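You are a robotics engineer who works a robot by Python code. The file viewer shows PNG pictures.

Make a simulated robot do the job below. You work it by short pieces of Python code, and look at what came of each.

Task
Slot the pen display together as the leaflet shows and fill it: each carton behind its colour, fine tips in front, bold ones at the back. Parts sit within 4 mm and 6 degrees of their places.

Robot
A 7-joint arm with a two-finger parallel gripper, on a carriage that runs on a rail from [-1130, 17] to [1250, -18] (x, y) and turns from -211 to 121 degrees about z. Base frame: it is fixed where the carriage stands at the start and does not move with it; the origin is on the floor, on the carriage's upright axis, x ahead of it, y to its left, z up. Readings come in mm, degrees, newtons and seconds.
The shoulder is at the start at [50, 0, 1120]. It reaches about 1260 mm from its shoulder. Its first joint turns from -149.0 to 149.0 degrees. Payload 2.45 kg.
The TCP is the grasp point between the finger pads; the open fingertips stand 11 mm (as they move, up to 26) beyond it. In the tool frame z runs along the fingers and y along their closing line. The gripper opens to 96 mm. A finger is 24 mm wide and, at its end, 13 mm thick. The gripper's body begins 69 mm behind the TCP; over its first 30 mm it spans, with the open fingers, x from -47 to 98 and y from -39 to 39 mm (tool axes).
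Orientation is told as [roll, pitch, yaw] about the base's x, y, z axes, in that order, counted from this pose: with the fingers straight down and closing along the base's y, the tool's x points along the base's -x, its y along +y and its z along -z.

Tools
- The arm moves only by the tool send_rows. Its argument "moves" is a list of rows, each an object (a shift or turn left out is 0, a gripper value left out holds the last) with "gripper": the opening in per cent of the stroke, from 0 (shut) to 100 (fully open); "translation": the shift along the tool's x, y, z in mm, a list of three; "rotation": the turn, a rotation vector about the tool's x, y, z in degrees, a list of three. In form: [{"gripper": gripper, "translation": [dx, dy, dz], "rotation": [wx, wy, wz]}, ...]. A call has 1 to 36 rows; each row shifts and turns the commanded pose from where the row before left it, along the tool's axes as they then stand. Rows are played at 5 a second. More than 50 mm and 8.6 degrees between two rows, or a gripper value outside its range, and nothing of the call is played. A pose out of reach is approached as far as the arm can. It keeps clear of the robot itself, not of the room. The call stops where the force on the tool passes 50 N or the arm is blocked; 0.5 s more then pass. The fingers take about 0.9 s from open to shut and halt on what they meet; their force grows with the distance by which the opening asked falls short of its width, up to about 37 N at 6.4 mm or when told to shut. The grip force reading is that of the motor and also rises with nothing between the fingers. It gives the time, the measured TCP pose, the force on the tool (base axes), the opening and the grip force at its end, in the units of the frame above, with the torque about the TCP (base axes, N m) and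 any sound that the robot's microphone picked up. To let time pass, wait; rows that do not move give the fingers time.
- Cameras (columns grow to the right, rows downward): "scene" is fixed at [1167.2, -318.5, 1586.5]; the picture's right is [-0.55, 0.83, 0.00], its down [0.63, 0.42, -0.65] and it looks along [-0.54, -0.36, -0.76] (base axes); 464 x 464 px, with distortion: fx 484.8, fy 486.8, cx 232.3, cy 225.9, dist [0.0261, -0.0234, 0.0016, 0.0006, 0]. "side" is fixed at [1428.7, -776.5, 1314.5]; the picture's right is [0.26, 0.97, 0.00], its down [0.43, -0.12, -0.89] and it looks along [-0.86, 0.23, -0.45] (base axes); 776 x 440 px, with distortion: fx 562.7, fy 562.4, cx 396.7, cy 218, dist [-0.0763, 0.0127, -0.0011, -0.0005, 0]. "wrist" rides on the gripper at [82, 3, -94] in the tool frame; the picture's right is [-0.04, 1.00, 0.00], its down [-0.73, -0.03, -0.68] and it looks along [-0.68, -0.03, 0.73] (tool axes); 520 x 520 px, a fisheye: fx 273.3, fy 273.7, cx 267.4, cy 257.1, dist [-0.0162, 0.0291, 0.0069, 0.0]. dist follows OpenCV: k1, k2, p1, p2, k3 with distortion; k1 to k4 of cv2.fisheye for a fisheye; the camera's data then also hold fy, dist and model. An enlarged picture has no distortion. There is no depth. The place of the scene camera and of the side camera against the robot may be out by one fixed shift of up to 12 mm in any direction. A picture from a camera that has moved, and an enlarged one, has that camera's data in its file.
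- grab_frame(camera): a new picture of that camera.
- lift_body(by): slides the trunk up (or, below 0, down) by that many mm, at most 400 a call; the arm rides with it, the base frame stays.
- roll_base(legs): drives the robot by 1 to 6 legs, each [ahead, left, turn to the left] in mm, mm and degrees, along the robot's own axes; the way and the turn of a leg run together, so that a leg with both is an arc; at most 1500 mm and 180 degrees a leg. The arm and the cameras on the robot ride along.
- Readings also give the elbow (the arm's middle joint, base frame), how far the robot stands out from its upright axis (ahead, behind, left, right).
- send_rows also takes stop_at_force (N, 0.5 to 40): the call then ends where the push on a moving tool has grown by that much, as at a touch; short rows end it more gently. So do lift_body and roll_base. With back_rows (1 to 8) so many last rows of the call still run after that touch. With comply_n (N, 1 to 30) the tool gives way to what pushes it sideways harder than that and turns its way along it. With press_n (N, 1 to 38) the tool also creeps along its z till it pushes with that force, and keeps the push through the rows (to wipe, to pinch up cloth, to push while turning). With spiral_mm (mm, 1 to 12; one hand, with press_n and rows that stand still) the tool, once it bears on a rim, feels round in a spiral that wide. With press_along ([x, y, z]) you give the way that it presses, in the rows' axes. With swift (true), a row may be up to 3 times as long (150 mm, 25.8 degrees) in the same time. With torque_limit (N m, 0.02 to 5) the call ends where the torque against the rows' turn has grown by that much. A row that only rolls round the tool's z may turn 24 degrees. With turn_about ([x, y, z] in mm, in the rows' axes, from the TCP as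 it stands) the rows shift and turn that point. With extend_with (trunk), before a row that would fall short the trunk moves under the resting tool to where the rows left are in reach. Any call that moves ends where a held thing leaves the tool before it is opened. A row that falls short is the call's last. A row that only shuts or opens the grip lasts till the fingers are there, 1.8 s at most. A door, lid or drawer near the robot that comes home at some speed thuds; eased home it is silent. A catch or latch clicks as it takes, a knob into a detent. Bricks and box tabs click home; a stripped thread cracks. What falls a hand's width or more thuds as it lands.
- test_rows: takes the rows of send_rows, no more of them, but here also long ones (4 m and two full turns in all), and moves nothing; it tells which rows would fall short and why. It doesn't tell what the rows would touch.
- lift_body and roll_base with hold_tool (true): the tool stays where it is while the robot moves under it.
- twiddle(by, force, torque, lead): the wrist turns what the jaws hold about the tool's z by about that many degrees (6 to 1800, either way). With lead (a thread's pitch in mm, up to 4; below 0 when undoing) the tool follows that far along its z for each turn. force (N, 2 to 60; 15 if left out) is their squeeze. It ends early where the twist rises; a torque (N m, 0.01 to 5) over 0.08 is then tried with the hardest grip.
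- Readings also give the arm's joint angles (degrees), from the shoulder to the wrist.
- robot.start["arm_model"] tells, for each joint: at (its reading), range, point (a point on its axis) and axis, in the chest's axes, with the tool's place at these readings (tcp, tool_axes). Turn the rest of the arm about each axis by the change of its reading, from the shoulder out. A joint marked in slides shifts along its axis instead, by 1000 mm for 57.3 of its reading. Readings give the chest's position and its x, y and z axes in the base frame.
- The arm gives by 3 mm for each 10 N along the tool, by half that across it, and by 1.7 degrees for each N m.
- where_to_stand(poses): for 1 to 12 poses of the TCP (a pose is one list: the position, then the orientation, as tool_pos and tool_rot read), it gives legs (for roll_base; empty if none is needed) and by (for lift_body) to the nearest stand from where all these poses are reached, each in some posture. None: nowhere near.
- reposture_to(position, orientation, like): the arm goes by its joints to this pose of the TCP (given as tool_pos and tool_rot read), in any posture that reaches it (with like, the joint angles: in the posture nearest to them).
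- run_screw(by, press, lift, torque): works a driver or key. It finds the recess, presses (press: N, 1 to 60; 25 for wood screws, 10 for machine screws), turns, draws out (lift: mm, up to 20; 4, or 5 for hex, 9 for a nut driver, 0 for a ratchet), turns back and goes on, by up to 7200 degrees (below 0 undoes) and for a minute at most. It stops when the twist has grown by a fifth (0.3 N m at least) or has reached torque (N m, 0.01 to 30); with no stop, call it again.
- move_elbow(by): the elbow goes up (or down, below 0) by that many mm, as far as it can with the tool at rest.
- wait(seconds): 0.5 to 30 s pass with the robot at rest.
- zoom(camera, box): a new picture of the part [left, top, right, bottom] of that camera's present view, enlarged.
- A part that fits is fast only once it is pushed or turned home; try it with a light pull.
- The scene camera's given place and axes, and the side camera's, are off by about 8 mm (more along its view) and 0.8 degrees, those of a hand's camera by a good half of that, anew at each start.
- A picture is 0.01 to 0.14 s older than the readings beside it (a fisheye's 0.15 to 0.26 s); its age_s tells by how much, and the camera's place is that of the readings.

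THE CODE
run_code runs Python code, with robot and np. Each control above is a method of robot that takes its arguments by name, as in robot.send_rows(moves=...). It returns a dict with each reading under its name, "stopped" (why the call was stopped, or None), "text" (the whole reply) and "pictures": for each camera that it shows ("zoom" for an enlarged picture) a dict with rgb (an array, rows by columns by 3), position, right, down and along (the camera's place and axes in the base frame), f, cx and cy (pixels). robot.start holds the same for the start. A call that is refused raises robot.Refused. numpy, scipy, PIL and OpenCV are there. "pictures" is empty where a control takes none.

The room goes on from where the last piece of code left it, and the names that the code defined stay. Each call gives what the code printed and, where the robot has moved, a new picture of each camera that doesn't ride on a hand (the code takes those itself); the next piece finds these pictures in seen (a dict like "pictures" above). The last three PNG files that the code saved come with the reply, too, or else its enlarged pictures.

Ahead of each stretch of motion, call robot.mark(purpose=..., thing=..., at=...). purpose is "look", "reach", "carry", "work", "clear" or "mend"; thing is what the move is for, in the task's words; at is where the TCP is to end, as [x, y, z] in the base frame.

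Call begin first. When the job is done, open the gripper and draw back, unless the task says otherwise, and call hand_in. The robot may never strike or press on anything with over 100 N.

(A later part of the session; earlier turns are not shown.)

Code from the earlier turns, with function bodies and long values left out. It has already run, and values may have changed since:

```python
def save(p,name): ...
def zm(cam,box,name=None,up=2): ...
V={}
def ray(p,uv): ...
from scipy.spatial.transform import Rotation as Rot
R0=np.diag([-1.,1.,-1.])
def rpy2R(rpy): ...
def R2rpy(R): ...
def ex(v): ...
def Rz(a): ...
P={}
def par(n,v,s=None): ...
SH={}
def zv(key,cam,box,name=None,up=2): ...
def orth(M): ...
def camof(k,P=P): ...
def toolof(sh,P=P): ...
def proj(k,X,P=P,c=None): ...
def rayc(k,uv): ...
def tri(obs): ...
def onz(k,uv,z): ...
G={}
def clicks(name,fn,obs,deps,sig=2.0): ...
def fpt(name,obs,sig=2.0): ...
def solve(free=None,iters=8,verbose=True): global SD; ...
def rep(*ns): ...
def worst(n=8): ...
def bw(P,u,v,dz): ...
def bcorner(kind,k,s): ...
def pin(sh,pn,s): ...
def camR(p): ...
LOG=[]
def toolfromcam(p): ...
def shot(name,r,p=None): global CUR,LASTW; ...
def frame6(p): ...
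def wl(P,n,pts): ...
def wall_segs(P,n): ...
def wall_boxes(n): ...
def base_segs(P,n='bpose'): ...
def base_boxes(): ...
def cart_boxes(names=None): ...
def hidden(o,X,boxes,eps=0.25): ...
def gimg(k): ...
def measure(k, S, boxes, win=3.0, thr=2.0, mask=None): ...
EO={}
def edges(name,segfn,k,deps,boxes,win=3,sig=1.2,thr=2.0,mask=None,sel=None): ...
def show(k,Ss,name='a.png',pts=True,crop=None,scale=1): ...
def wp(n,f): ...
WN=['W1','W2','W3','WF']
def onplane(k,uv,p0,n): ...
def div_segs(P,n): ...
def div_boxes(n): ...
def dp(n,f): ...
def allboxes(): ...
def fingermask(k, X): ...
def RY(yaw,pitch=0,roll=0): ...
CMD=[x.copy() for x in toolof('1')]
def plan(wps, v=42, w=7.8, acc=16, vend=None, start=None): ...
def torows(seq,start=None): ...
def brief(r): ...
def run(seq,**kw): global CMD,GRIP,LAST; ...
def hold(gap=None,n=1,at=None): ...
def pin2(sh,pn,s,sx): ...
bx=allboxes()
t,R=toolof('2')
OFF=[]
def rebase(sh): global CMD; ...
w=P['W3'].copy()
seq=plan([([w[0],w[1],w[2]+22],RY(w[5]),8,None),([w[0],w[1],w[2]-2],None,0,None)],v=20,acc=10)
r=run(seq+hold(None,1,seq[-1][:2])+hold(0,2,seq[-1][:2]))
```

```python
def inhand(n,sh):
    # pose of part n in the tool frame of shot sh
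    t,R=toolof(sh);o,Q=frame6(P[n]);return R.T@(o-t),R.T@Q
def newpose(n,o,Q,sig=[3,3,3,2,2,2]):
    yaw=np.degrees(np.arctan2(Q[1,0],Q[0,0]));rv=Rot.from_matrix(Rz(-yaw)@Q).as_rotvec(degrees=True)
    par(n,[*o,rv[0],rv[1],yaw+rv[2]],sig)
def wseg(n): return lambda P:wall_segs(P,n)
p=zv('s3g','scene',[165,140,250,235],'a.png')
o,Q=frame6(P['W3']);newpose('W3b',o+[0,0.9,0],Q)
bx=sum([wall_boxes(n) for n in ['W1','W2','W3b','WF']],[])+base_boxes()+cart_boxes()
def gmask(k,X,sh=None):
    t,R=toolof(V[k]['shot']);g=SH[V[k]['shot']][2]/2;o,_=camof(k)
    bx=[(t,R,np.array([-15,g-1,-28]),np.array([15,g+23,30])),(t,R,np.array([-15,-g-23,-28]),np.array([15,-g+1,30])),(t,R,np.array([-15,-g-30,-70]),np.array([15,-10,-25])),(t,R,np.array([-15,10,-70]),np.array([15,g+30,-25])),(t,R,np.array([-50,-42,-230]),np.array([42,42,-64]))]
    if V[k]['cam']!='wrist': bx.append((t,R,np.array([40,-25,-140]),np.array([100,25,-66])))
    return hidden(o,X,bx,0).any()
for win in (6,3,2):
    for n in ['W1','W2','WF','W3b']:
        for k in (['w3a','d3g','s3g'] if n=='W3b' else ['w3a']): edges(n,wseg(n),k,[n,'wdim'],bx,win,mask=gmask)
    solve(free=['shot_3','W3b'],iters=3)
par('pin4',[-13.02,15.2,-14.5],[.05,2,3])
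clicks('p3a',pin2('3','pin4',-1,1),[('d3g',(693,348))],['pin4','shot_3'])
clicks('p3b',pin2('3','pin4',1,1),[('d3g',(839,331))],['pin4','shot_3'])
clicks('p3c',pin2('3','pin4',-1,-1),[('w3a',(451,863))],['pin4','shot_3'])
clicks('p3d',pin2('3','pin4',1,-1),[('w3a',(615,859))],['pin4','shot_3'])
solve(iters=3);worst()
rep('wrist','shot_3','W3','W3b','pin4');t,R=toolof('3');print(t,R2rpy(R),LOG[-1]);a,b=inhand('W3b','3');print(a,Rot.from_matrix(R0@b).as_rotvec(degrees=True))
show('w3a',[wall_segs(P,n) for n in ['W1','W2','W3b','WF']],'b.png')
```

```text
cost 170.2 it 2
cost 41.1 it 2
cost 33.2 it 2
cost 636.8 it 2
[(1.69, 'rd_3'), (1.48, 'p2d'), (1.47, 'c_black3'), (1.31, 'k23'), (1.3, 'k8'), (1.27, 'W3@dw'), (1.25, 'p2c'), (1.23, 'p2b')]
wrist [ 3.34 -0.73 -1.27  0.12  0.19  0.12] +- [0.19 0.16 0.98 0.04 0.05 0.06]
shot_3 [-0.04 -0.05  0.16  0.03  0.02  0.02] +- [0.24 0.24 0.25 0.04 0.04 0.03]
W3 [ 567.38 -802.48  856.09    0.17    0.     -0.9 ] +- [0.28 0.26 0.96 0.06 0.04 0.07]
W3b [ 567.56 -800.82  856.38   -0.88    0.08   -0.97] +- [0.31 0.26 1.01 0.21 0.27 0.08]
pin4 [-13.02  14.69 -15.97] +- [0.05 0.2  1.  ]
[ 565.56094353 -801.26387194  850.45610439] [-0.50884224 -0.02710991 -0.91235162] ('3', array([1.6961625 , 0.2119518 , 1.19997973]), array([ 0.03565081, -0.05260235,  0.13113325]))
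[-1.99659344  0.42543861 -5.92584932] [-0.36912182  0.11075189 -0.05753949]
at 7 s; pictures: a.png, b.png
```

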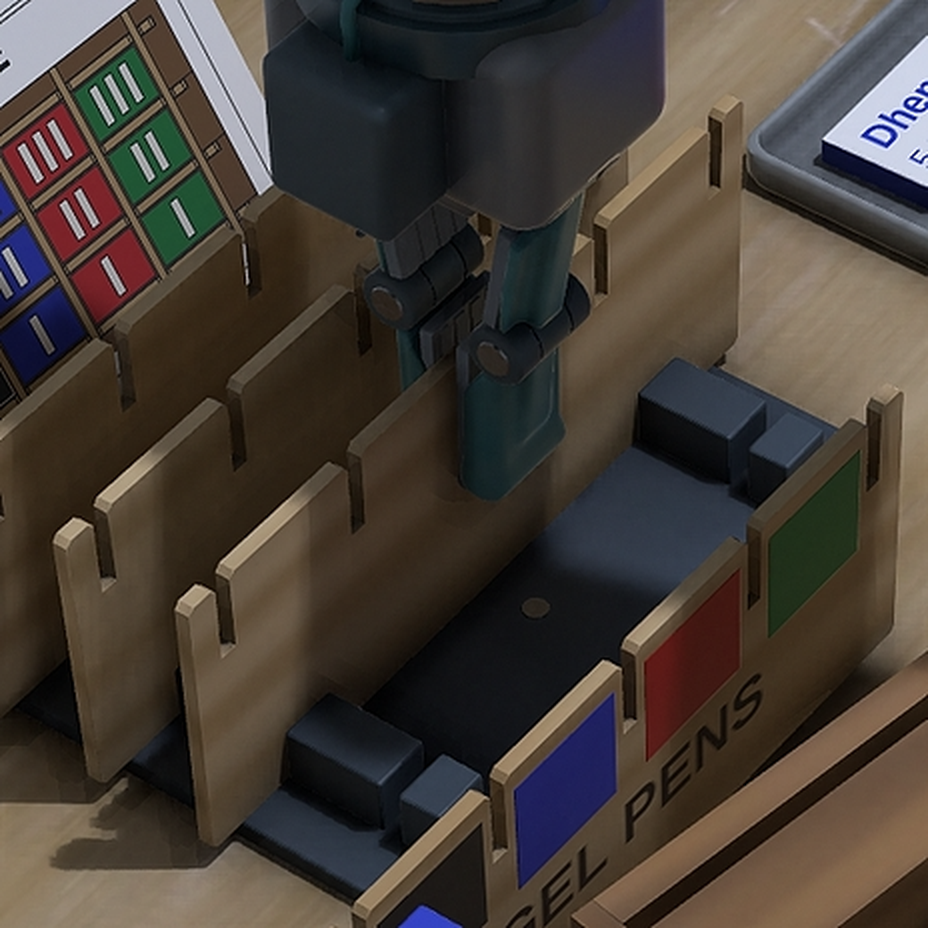

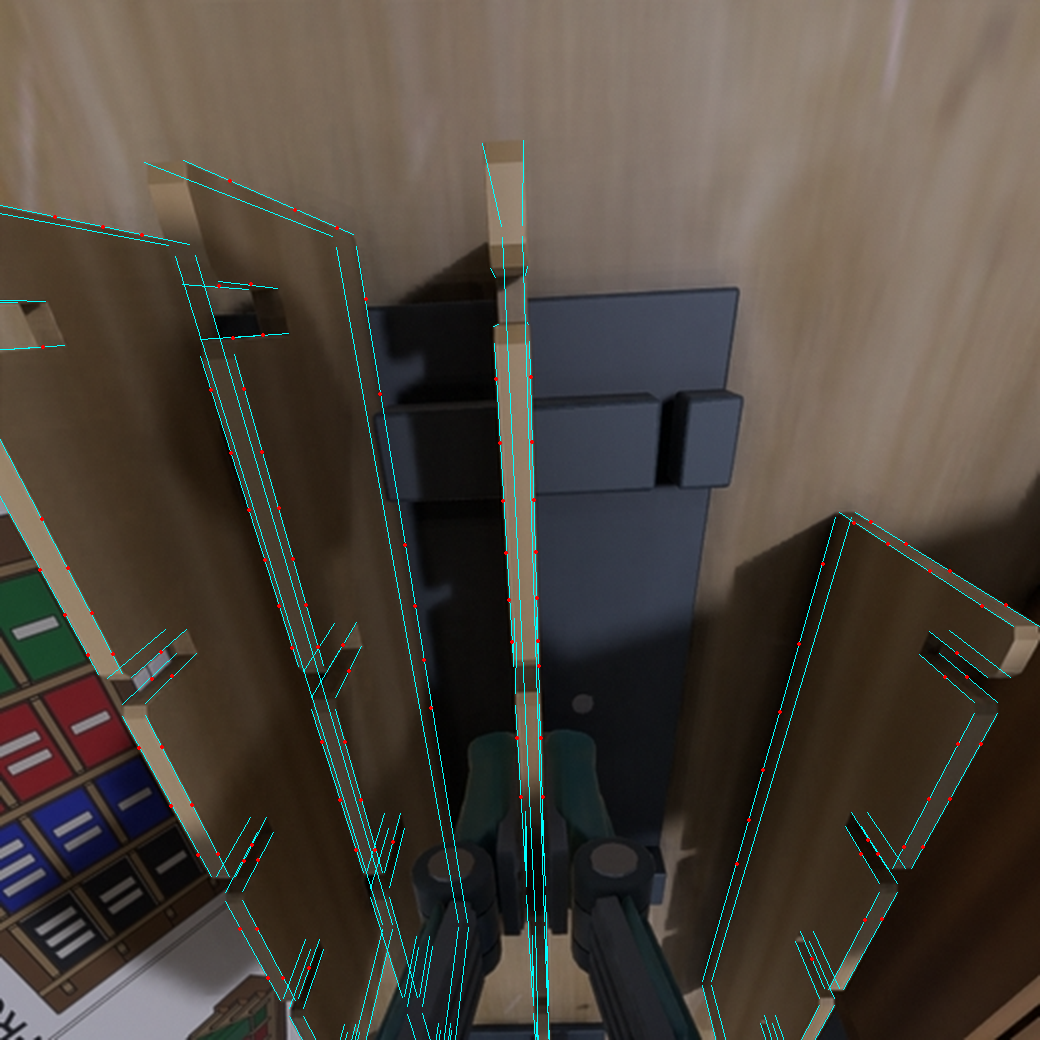

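```python
CMD[0]=CMD[0]-OFF[-1][1]+np.array([0,0.3,-1.0]); print(CMD[0])
HAND=(np.array([-2.0,0.1,-5.9]),R0.copy())
def tool_for(o,Q,H=None):
    a,b=H or HAND; R=Q@b.T; return o-R@a,R
def wall_target(k,dz,dv=0,du=0,bn='bpose'):
    x,y,a,z=P[bn];pt,rs=P['bdim'][3:5]
    return np.array([x,y,z])+Rz(a)@np.array([du,k*pt+dv,-k*rs+dz+P['wdim'][2]]),Rz(a)
pT,RT=tool_for(*wall_target(2,6,3))
pE,_=tool_for(*wall_target(2,-15))
robot.mark(purpose='carry',thing='cross wall',at=[float(x) for x in pE])
c=CMD[0]
seq=plan([([c[0],c[1]-1.4,c[2]+20],None,5,None),([c[0],c[1]-1.4,c[2]+118],None,28,None),([pT[0],pT[1],c[2]+118],RT,28,None),(pT,None,0,None)],v=40,vend=10)
print(len(seq));r=run(seq+hold(None,2,seq[-1][:2]))
print(shot('4',r));p=zv('w4a','wrist',[150,0,380,330],'b.png');p=zv('d4g','side',[290,170,420,280],'c.png');p=zv('s4g','scene',[205,130,335,270],'a.png')
```

```text
[ 565.52947922 -801.01358164  850.99341411]
13
t 10.3 pos [595.6, -593.4, 892.6] rot [0.2, 0.1, -10.8] F [-0.3, 0.5, -0.1] T [-0.03, 0.0, -0.03] gap 3.9 gf 34.3 stop None | cmd [ 593.6  -595.1   890.24] [  0.     0.   -10.88]
    ['mean force: [0.06, -0.41, -0.76]', "joints allow a turn about the tool's z of: [220.0, -110.0]"]
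(array([ 595.72009364, -594.5078534 ,  890.79721395]), array([[-0.98214066,  0.18812921, -0.00267077],
       [ 0.18811464,  0.98213468,  0.00493565],
       [ 0.0035516 ,  0.00434509, -0.99998425]]))
at 10 s; pictures: scene, side, b.png, c.png, a.png
```

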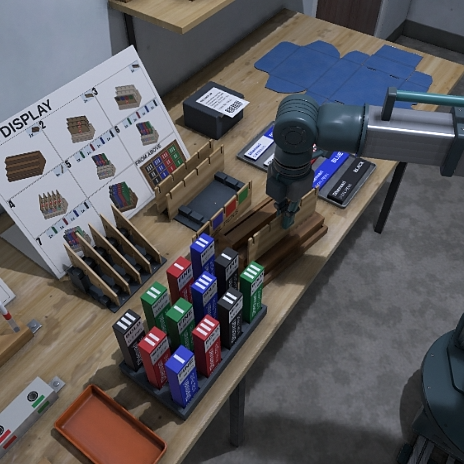

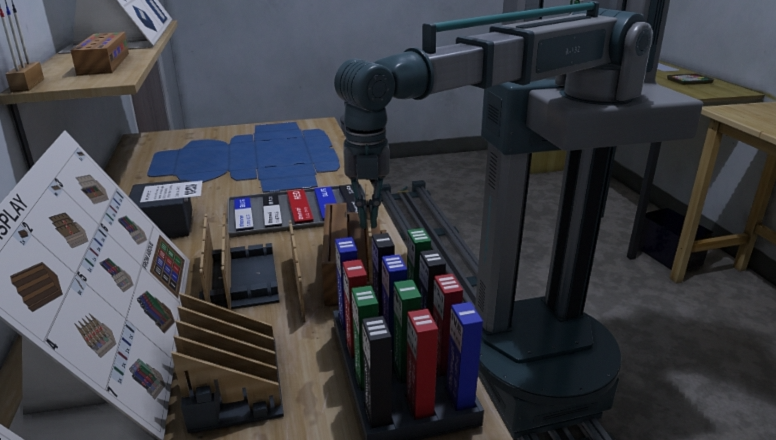

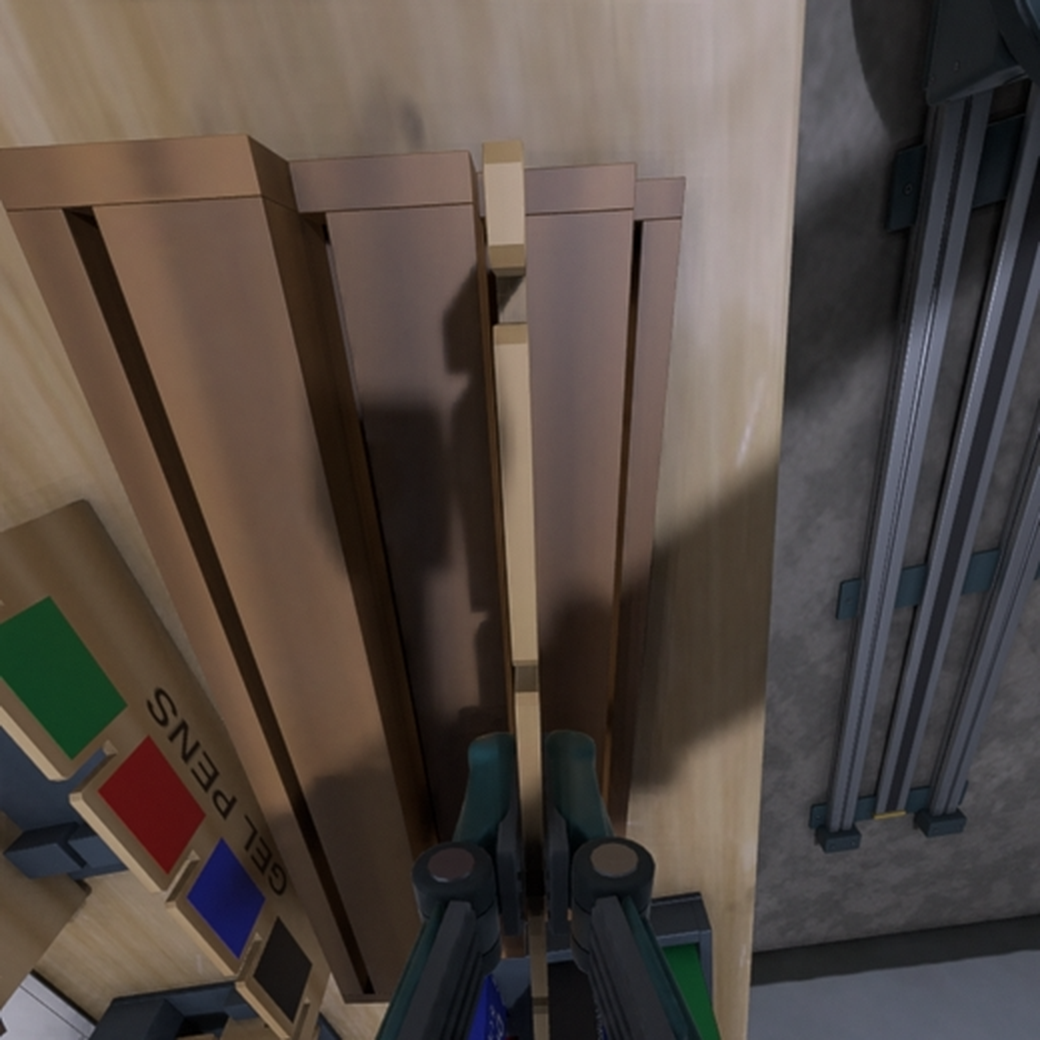

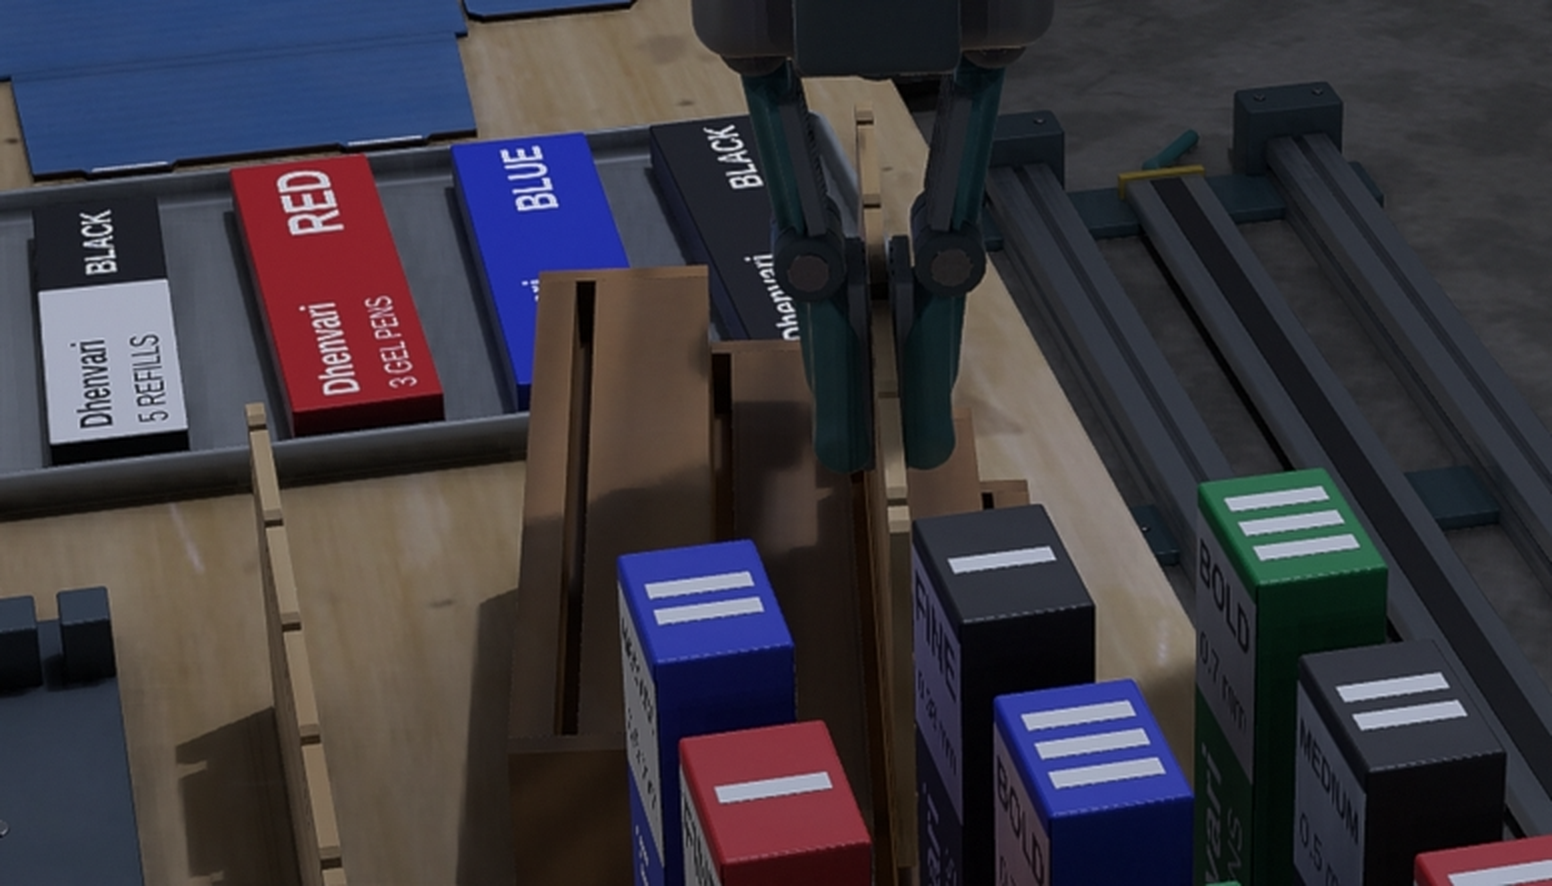

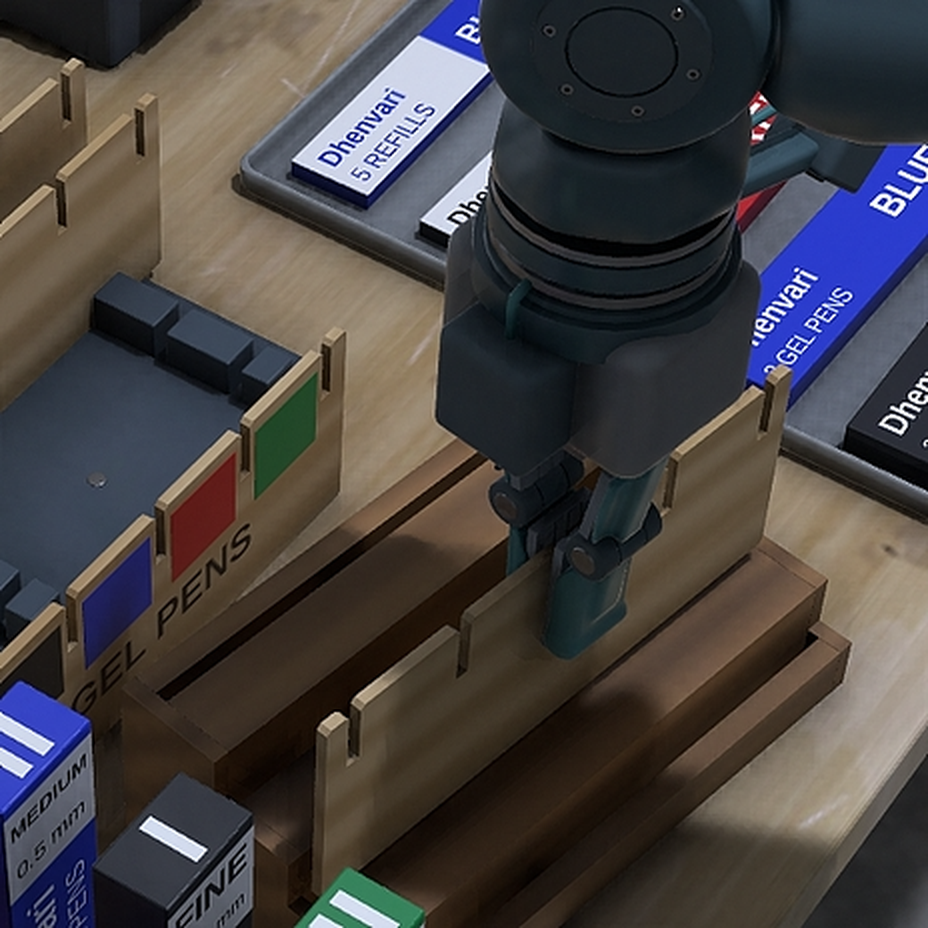

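```python
def inbase(n,bn='bpose'):
    x,y,a,z=P[bn];o,Q=frame6(P[n]);Rb=Rz(a);return Rb.T@(o-[x,y,z]),Rb.T@Q
def wall_report(n,k,bn='bpose'):
    o,Q=inbase(n,bn);hl,ht,h=P['wdim'][:3];pt,rs=P['bdim'][3:5]
    for lab,q in [('bot-',[-hl,0,-h]),('bot+',[hl,0,-h]),('top',[0,0,0])]:
        print(lab,(o+Q@q-[q[0],k*pt,-k*rs]).round(2),end='  ')
    print('rot',Rot.from_matrix(Q).as_rotvec(degrees=True).round(2))
def held_pose(n,sh,H=None,sig=[3,3,3,2,2,2]):
    a,b=H or HAND;t,R=toolof(sh);newpose(n,t+R@a,R@b,sig)
held_pose('W3c','4')
bx=sum([wall_boxes(n) for n in ['W1','W2','W3c','WF']],[])+base_boxes()+cart_boxes()
for win in (5,3,2):
    for k in ['w4a','d4g','s4g']:
        edges('W3c',wseg('W3c'),k,['W3c','wdim'],bx,win,mask=gmask);edges('base',base_segs,k,['bpose','bdim'],bx,min(win,3),mask=gmask)
    edges('WF',wseg('WF'),'w4a',['WF','wdim'],bx,min(win,3),mask=gmask)
    solve(free=['shot_4','W3c'],iters=3)
clicks('p4a',pin2('4','pin4',-1,1),[('d4g',(809,273)),('s4g',(507,506))],['pin4','shot_4'])
clicks('p4b',pin2('4','pin4',1,1),[('d4g',(951,268)),('s4g',(580,562))],['pin4','shot_4'])
solve(iters=3);worst()
rep('wrist','shot_4','W3c','bpose','bdim','wdim');t,R=toolof('4');print(t,R2rpy(R),t-CMD[0],LOG[-1]);a,b=inhand('W3c','4');print(a,Rot.from_matrix(R0@b).as_rotvec(degrees=True))
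wall_report('W3c',2)
show('w4a',[wall_segs(P,'W3c'),base_segs(P)],'b.png');show('s4g',[wall_segs(P,'W3c'),base_segs(P)],'a.png');show('d4g',[wall_segs(P,'W3c'),base_segs(P)],'c.png')
```

```text
cost 120.4 it 2
cost 105.3 it 2
cost 60.4 it 2
cost 724.5 it 2
[(1.66, 'rd_3'), (1.61, 'p2d'), (1.6, 'rd_4'), (1.48, 'c_black3'), (1.44, 'p2c'), (1.37, 'W3c@d4g'), (1.31, 'k23'), (1.3, 'k8')]
wrist [ 3.28 -0.78 -1.23  0.11  0.19  0.12] +- [0.18 0.15 0.93 0.04 0.05 0.06]
shot_4 [-0.01  0.12  0.13 -0.02 -0.01  0.01] +- [0.2  0.2  0.21 0.03 0.04 0.03]
W3c [ 596.71 -594.74  896.14   -0.1     0.43  -11.21] +- [0.32 0.22 0.96 0.09 0.23 0.07]
bpose [ 583.61 -658.27  -10.88  852.62] +- [0.23 0.21 0.06 0.92]
bdim [106.42 100.42   2.31  30.51  19.96  10.95  11.08] +- [0.11 0.11 0.02 0.03 0.04 0.04 0.06]
wdim [99.89  1.99 77.51 44.47  2.29 21.73  1.41] +- [0.1  0.01 0.13 0.05 0.02 0.21 0.13]
[ 595.71232094 -594.38718619  890.93148355] [  0.23432524   0.18777466 -10.83197826] [2.11440284 0.70931499 0.69354609] ('4', array([-0.12009364,  1.1078534 ,  1.80278605]), array([-0.04895779, -0.10349197,  0.04284641]))
[-1.0263954  -0.13861594 -5.20996563] [-0.33496004  0.24610443 -0.37948401]
bot- [0.28 4.28 6.69]  bot+ [0.27 3.12 5.17]  top [ 0.87  3.84 83.44]  rot [-0.1   0.43 -0.33]
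at 10 s; pictures: b.png, a.png, c.png
```

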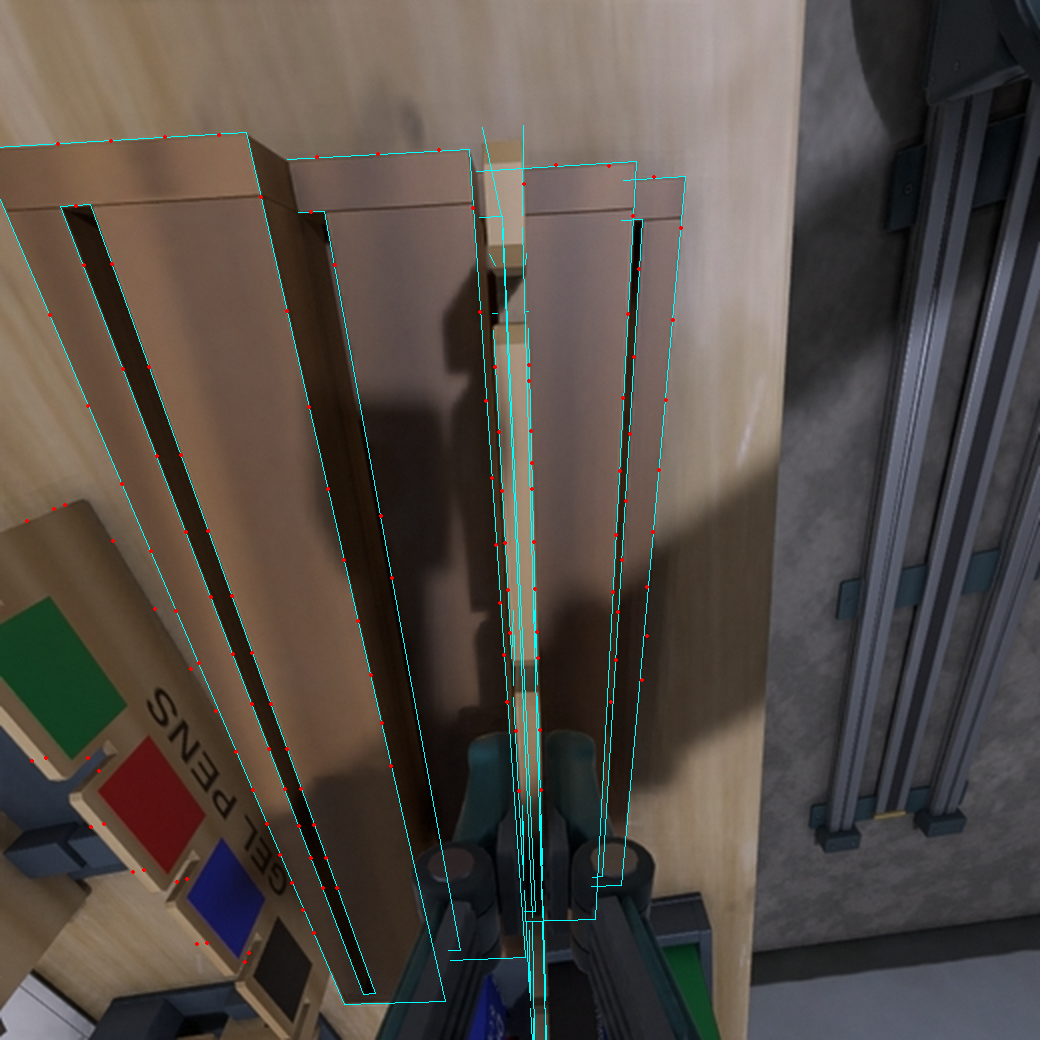

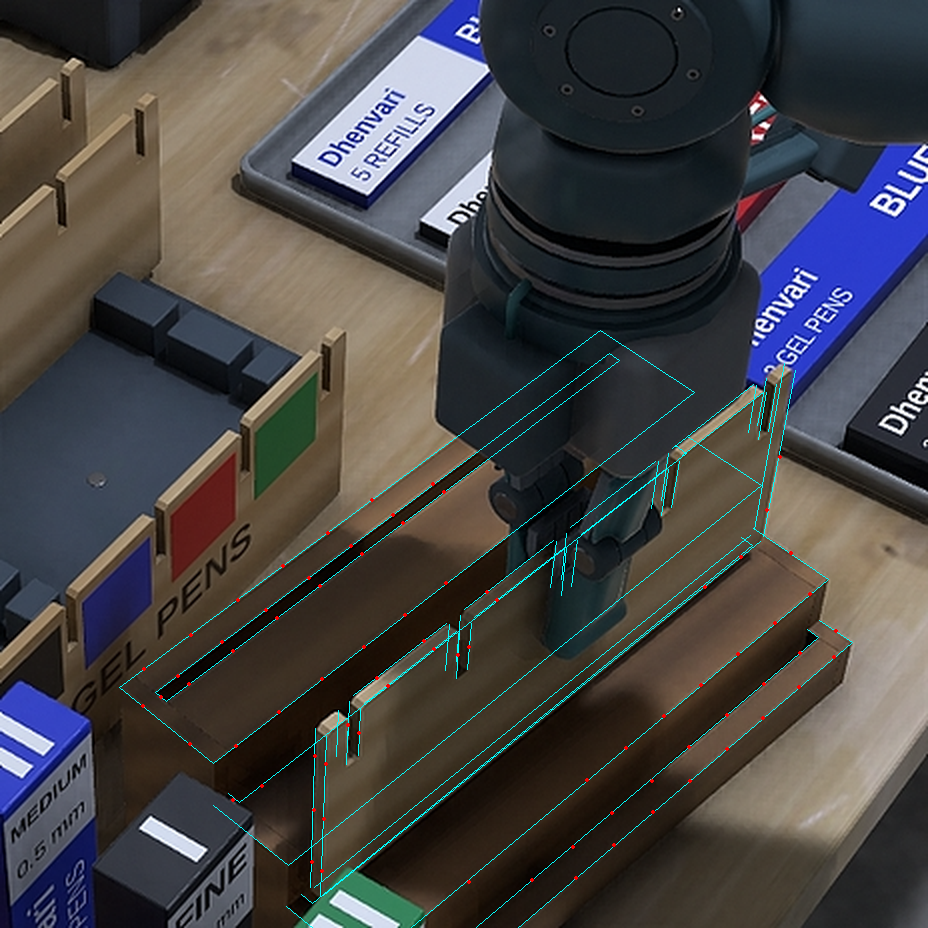

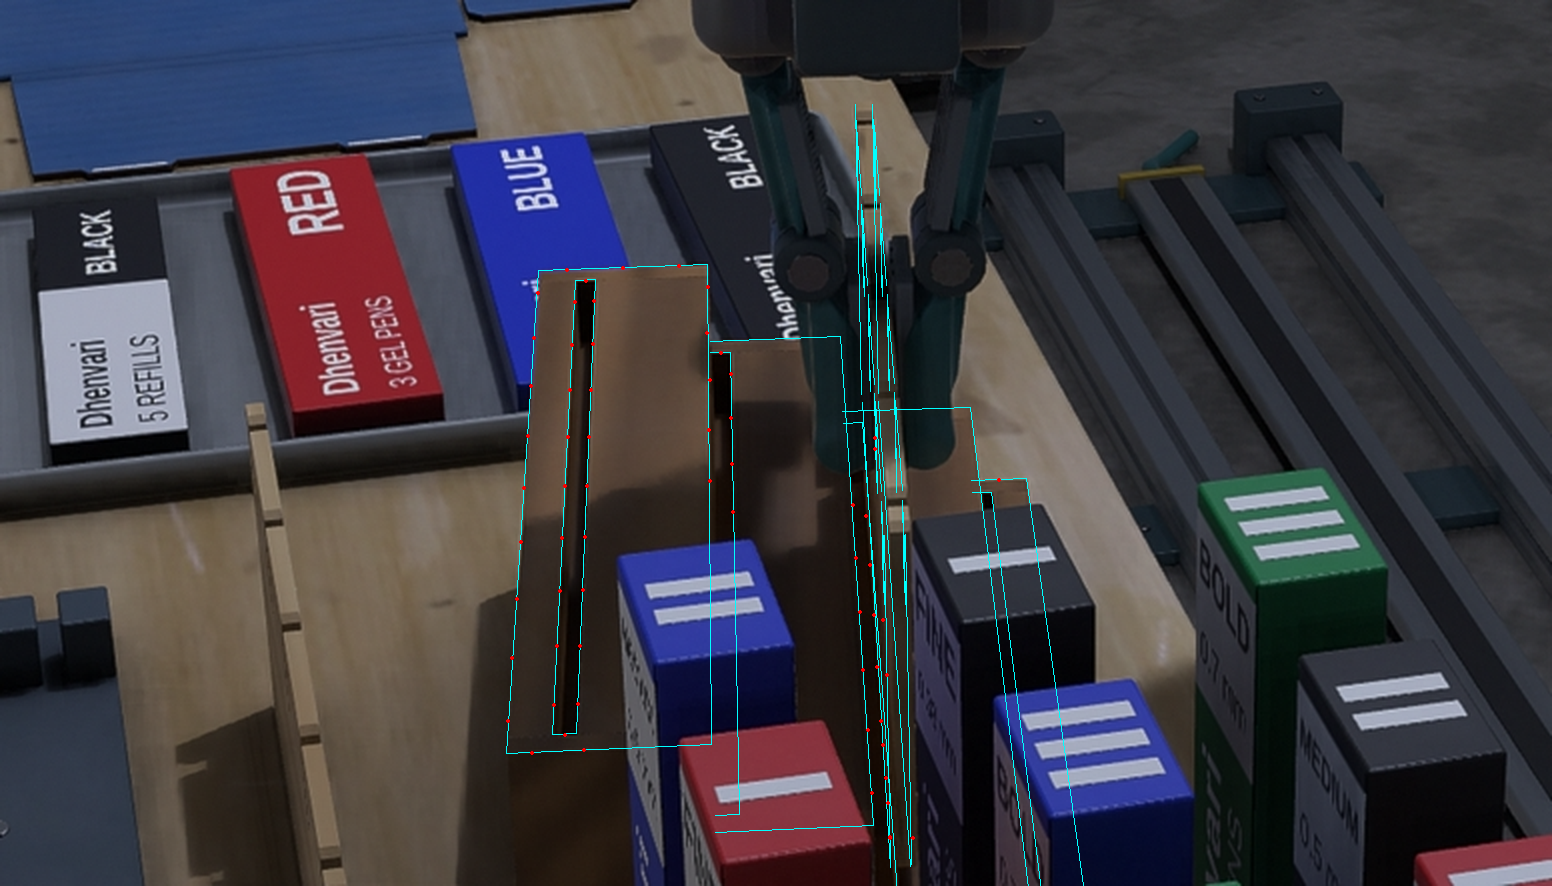

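```python
HN={}
def pose_of(P,n):
    if isinstance(n,tuple):
        h,sh=n;t,R=toolof(sh,P);p=P[h];return t+R@p[:3],R@HN[h]@ex(p[3:])
    return frame6(P[n])
def wl(P,n,pts):
    o,R=pose_of(P,n); return o+np.array(pts,float)@R.T
def deps_of(n): return [n[0],'shot_'+n[1]] if isinstance(n,tuple) else [n]
def wall_segs(P,n):
    hl,ht,h,pt,nw,nd,c=P['wdim'];S=[]
    xs=[-hl]+[v for j in range(-2,3) for v in (j*pt-nw,j*pt+nw)]+[hl]
    for s in (-1,1):
        for i in range(1,5): S.append([[xs[2*i]+c,s*ht,0],[xs[2*i+1]-c,s*ht,0]])
        for e in (-1,1): S.append([[e*hl,s*ht,-c],[e*hl,s*ht,-h+c]])
        S.append([[-hl+c,s*ht,-h],[hl-c,s*ht,-h]])
        for j in range(1,11): S.append([[xs[j],s*ht,-c],[xs[j],s*ht,-nd]])
    for s in (-1,1):
        for i in (0,5): S.append([[xs[2*i]+c,s*ht,0],[xs[2*i+1]-c,s*ht,0]])
    for i in range(6):
        for x in (xs[2*i]+c,xs[2*i+1]-c): S.append([[x,-ht,0],[x,ht,0]])
    for i in range(6):
        for x in (xs[2*i],xs[2*i+1]): S.append([[x,-ht,-c],[x,ht,-c]])
    return wl(P,n,S)
def wall_boxes(n):
    hl,ht,h,pt,nw,nd,c=P['wdim'];o,R=pose_of(P,n)
    xs=[-hl]+[v for j in range(-2,3) for v in (j*pt-nw,j*pt+nw)]+[hl]
    return [(o,R,np.array([-hl,-ht,-h]),np.array([hl,ht,-nd]))]+[(o,R,np.array([xs[2*i],-ht,-nd-1]),np.array([xs[2*i+1],ht,-c])) for i in range(6)]+[(o,R,np.array([xs[2*i]+c,-ht,-nd-1]),np.array([xs[2*i+1]-c,ht,0])) for i in range(6)]
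def inbase(n,bn='bpose'):
    x,y,a,z=P[bn];o,Q=pose_of(P,n);Rb=Rz(a);return Rb.T@(o-[x,y,z]),Rb.T@Q
def drop(prefix):
    for g in [g for g in G if g.startswith(prefix)]: G.pop(g);EO.pop(g,None)
drop('W3c');drop('W3b');P.pop('W3c');P.pop('W3b')
par('H3',[-2,0.2,-5.9,0,0,0],[3,1,3,1,1,1]);HN['H3']=R0.copy()
p=zv('w4b','wrist',[225,270,315,360],'b.png')
def nowrist_cross(k): return None if V[k]['cam']=='wrist' else (lambda i,uv:i<38)
def fit_held_wall(h,sh,ks,others,win):
    n=(h,sh);bx=sum([wall_boxes(m) for m in others+[n]],[])+base_boxes()+cart_boxes()
    for k in ks: edges(h,wseg(n),k,deps_of(n)+['wdim'],bx,win,mask=gmask,sel=nowrist_cross(k))
for win in (4,3,2):
    fit_held_wall('H3','3',['w3a'],['W1','W2','WF'],win);fit_held_wall('H3','4',['w4a','w4b','d4g','s4g'],['W1','W2','WF'],win)
    solve(free=['H3','shot_4','shot_3'],iters=3)
bx=allboxes()
for n in WN: edges(n,wseg(n),'w2a',[n,'wdim'],bx,2,mask=gmask)
solve(iters=3);worst();rep('wrist','H3','shot_4','bpose','bdim','wdim');wall_report(('H3','4'),2)
show('w4a',[wall_segs(P,('H3','4'))],'a.png',crop=[400,100,650,750],scale=2);show('w4b',[wall_segs(P,('H3','4')),base_segs(P)],'b.png');show('d4g',[wall_segs(P,('H3','4'))],'c.png',crop=[750,80,1050,886],scale=2)
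```

```text
cost 171.1 it 2
cost 152.8 it 2
cost 107.2 it 2
cost 750.6 it 2
[(1.9, 'H3@d4g'), (1.64, 'rd_3'), (1.56, 'rd_4'), (1.49, 'k23'), (1.48, 'p2d'), (1.44, 'c_black3'), (1.33, 'k3'), (1.32, 'p2b')]
wrist [ 3.29 -0.75 -1.14  0.11  0.19  0.1 ] +- [0.18 0.15 0.97 0.03 0.05 0.06]
H3 [-1.98  0.24 -6.    0.03  0.06 -0.13] +- [0.14 0.1  0.97 0.07 0.13 0.07]
shot_4 [-0.01  0.14  0.19 -0.03 -0.01  0.  ] +- [0.2  0.2  0.21 0.03 0.04 0.03]
bpose [ 583.6  -658.27  -10.88  852.55] +- [0.23 0.21 0.06 0.96]
bdim [106.43 100.42   2.31  30.51  19.96  10.96  11.08] +- [0.11 0.11 0.02 0.03 0.04 0.04 0.06]
wdim [99.9   1.98 77.49 44.47  2.29 21.76  1.57] +- [0.1  0.01 0.12 0.05 0.02 0.21 0.03]
bot- [1.48 4.73 7.3 ]  bot+ [1.48 4.4  6.42]  top [ 1.82  4.23 84.35]  rot [ 0.25  0.25 -0.1 ]
at 10 s; pictures: a.png, b.png, c.png
```

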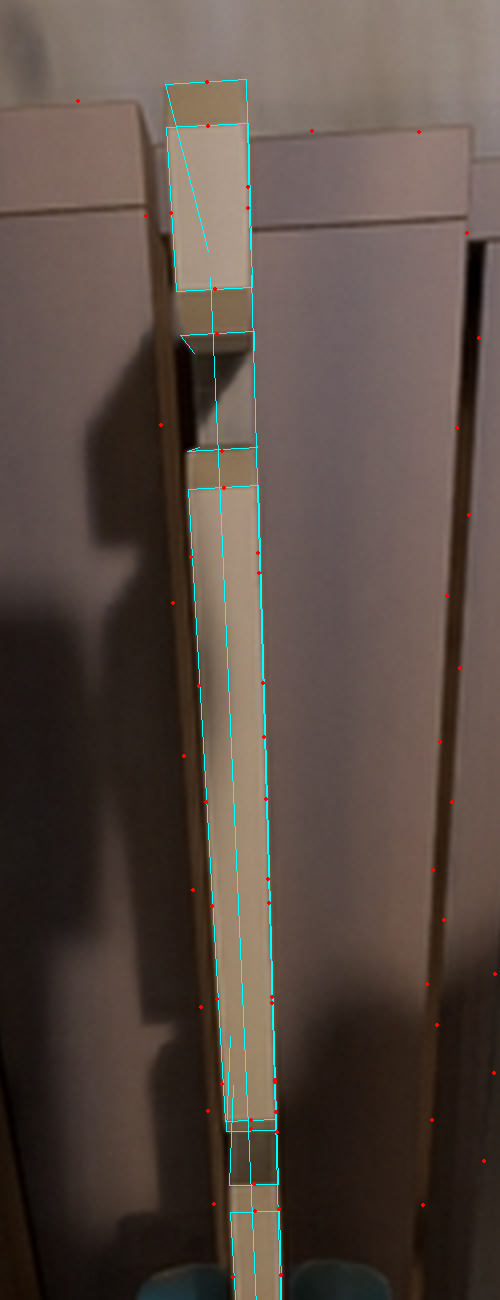

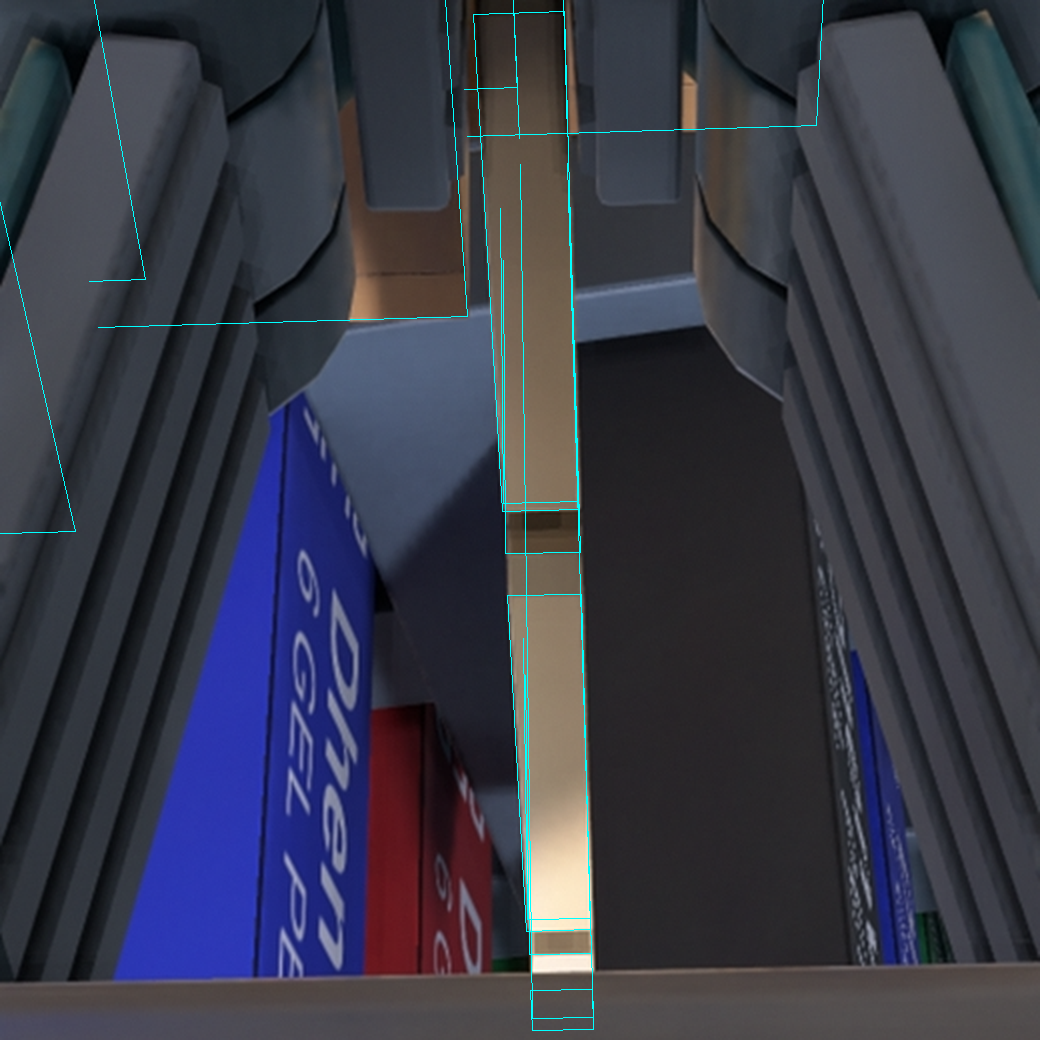

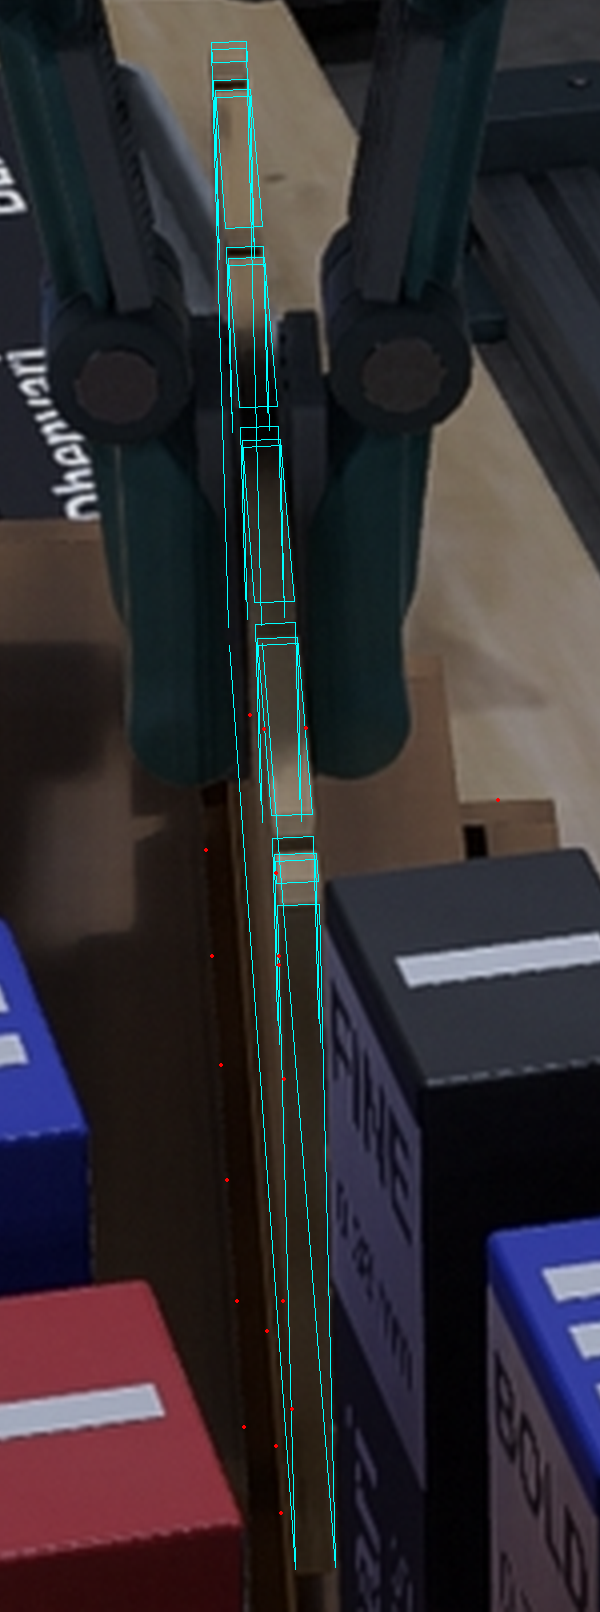

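```python
def Hof(h): return (P[h][:3].copy(),HN[h]@ex(P[h][3:]))
rebase('4');HAND=Hof('H3')
pT,RT=tool_for(*wall_target(2,3,-0.5))
seq=plan([(pT,RT,0,None)],v=5,acc=4);print(len(seq))
r=run(seq+hold(None,3,seq[-1][:2]))
def look_wall(sh,r,h,k,others,box=[150,0,380,350],extra=[]):
    shot(sh,r);ks=['w'+sh+'a'];zv(ks[0],'wrist',box)
    for key,cam,b in extra: zv(key+sh,cam,b);ks.append(key+sh)
    n=(h,sh)
    for win in (4,3,2):
        bx=sum([wall_boxes(m) for m in others+[n]],[])+base_boxes()+cart_boxes()
        for kk in ks:
            edges('base',base_segs,kk,['bpose','bdim'],bx,win,mask=gmask)
        fit_held_wall(h,sh,ks,others,win)
        solve(free=['shot_'+sh,h],iters=3,verbose=win==2)
    t,R=toolof(sh);print('tool',t.round(2),R2rpy(R).round(2),'act-cmd',(t-CMD[0]).round(2),'shotcorr',P['shot_'+sh].round(2),'H',P[h].round(2))
    wall_report(n,k);show(ks[0],[wall_segs(P,n),base_segs(P)],'a.png')
look_wall('5',r,'H3',2,['W1','W2','WF'])
```

```text
actual-cmd [2.11 0.73 0.75] [0.25 0.14 0.04]
3
t 11.6 pos [593.2, -597.7, 890.1] rot [0.2, -0.3, -10.8] F [1.6, 2.7, 0.0] T [0.14, -0.06, 0.02] gap 3.9 gf 35.1 stop None | cmd [ 593.04 -598.71  887.12] [ -0.03  -0.06 -10.75]
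    ['mean force: [1.07, 2.84, 0.82]', "joints allow a turn about the tool's z of: [220.0, -110.0]"]
cost 102.4 it 2
tool [ 593.39 -598.79  888.34] [  0.24  -0.32 -10.78] act-cmd [ 0.35 -0.09  1.23] shotcorr [ 0.12 -0.49  0.1  -0.02  0.    0.03] H [-1.98  0.19 -5.97  0.02  0.07 -0.11]
bot- [ 0.66 -0.22  3.78]  bot+ [ 0.66 -0.25  4.63]  top [ 0.33 -0.59 81.7 ]  rot [ 0.26 -0.24 -0.01]
at 12 s; pictures: scene, side, a.png
```

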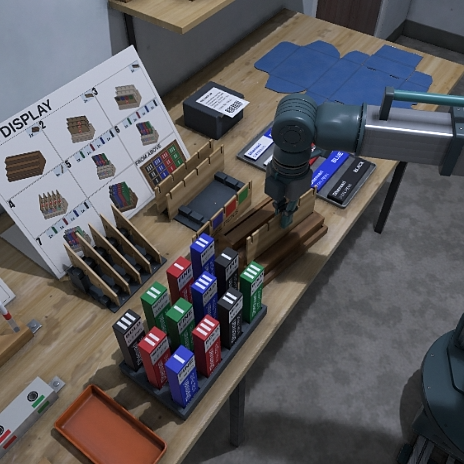

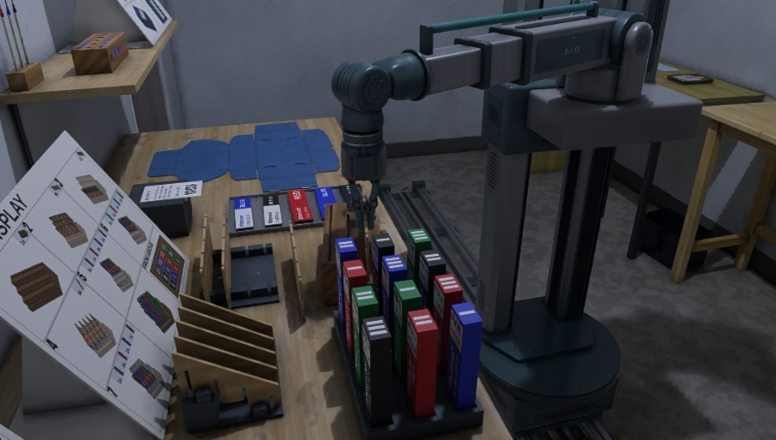

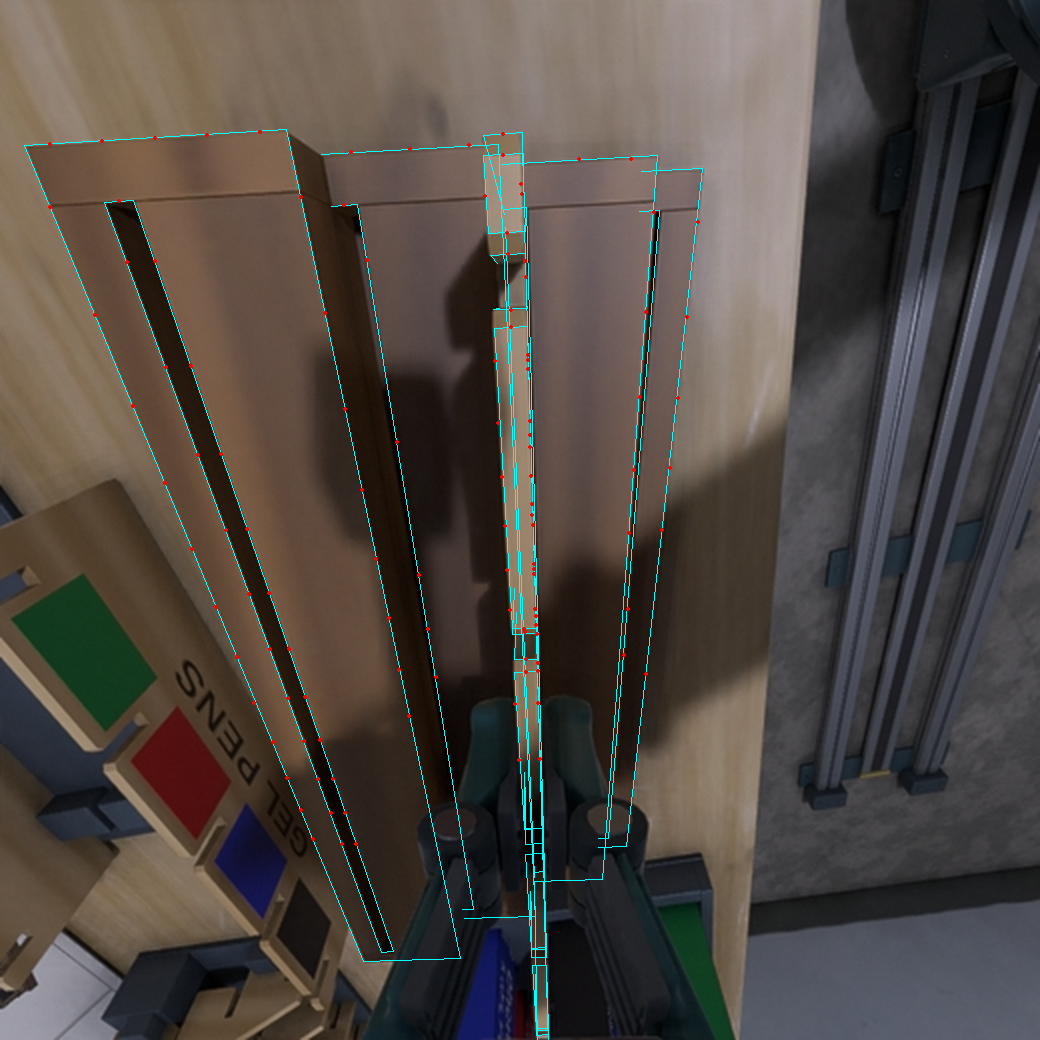

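```python
Rb=Rz(P['bpose'][2]);c=CMD[0].copy()
seq=plan([(c+Rb@[-0.4,0.4,-2.5],None,0,None),(c+Rb@[-0.4,0.4,-22],None,0,None)],v=4,acc=4);print(len(seq))
r=run(seq,stop_at_force=7)
look_wall('6',r,'H3',2,['W1','W2','WF'])
```

```text
7
t 13.8 pos [592.6, -598.1, 870.1] rot [-0.2, -0.1, -10.8] F [3.4, 1.4, 0.6] T [0.08, 0.0, 0.01] gap 3.9 gf 34.6 stop stopped in row 7: the force on the tool changed by as much as was asked; the commanded pose now lies on the row's line, as far along as the tool got | cmd [ 592.73 -598.24  865.12] [ -0.03  -0.06 -10.75]
    ["joints allow a turn about the tool's z of: [230.0, -110.0]", "stopped in row 7: the force on the tool changed by as much as was asked; the commanded pose now lies on the row's line, as far along as the tool got"]
cost 110.6 it 2
tool [ 592.57 -598.17  869.04] [ -0.1   -0.18 -10.78] act-cmd [-0.16  0.07  3.92] shotcorr [ 0.62  0.95 -0.02  0.   -0.    0.01] H [-1.99  0.17 -5.97  0.04  0.1  -0.1 ]
bot- [ -0.45  -0.2  -15.26]  bot+ [ -0.45  -0.19 -14.96]  top [-0.57 -0.12 62.39]  rot [-0.06 -0.09  0.  ]
at 14 s; pictures: scene, side, a.png
```

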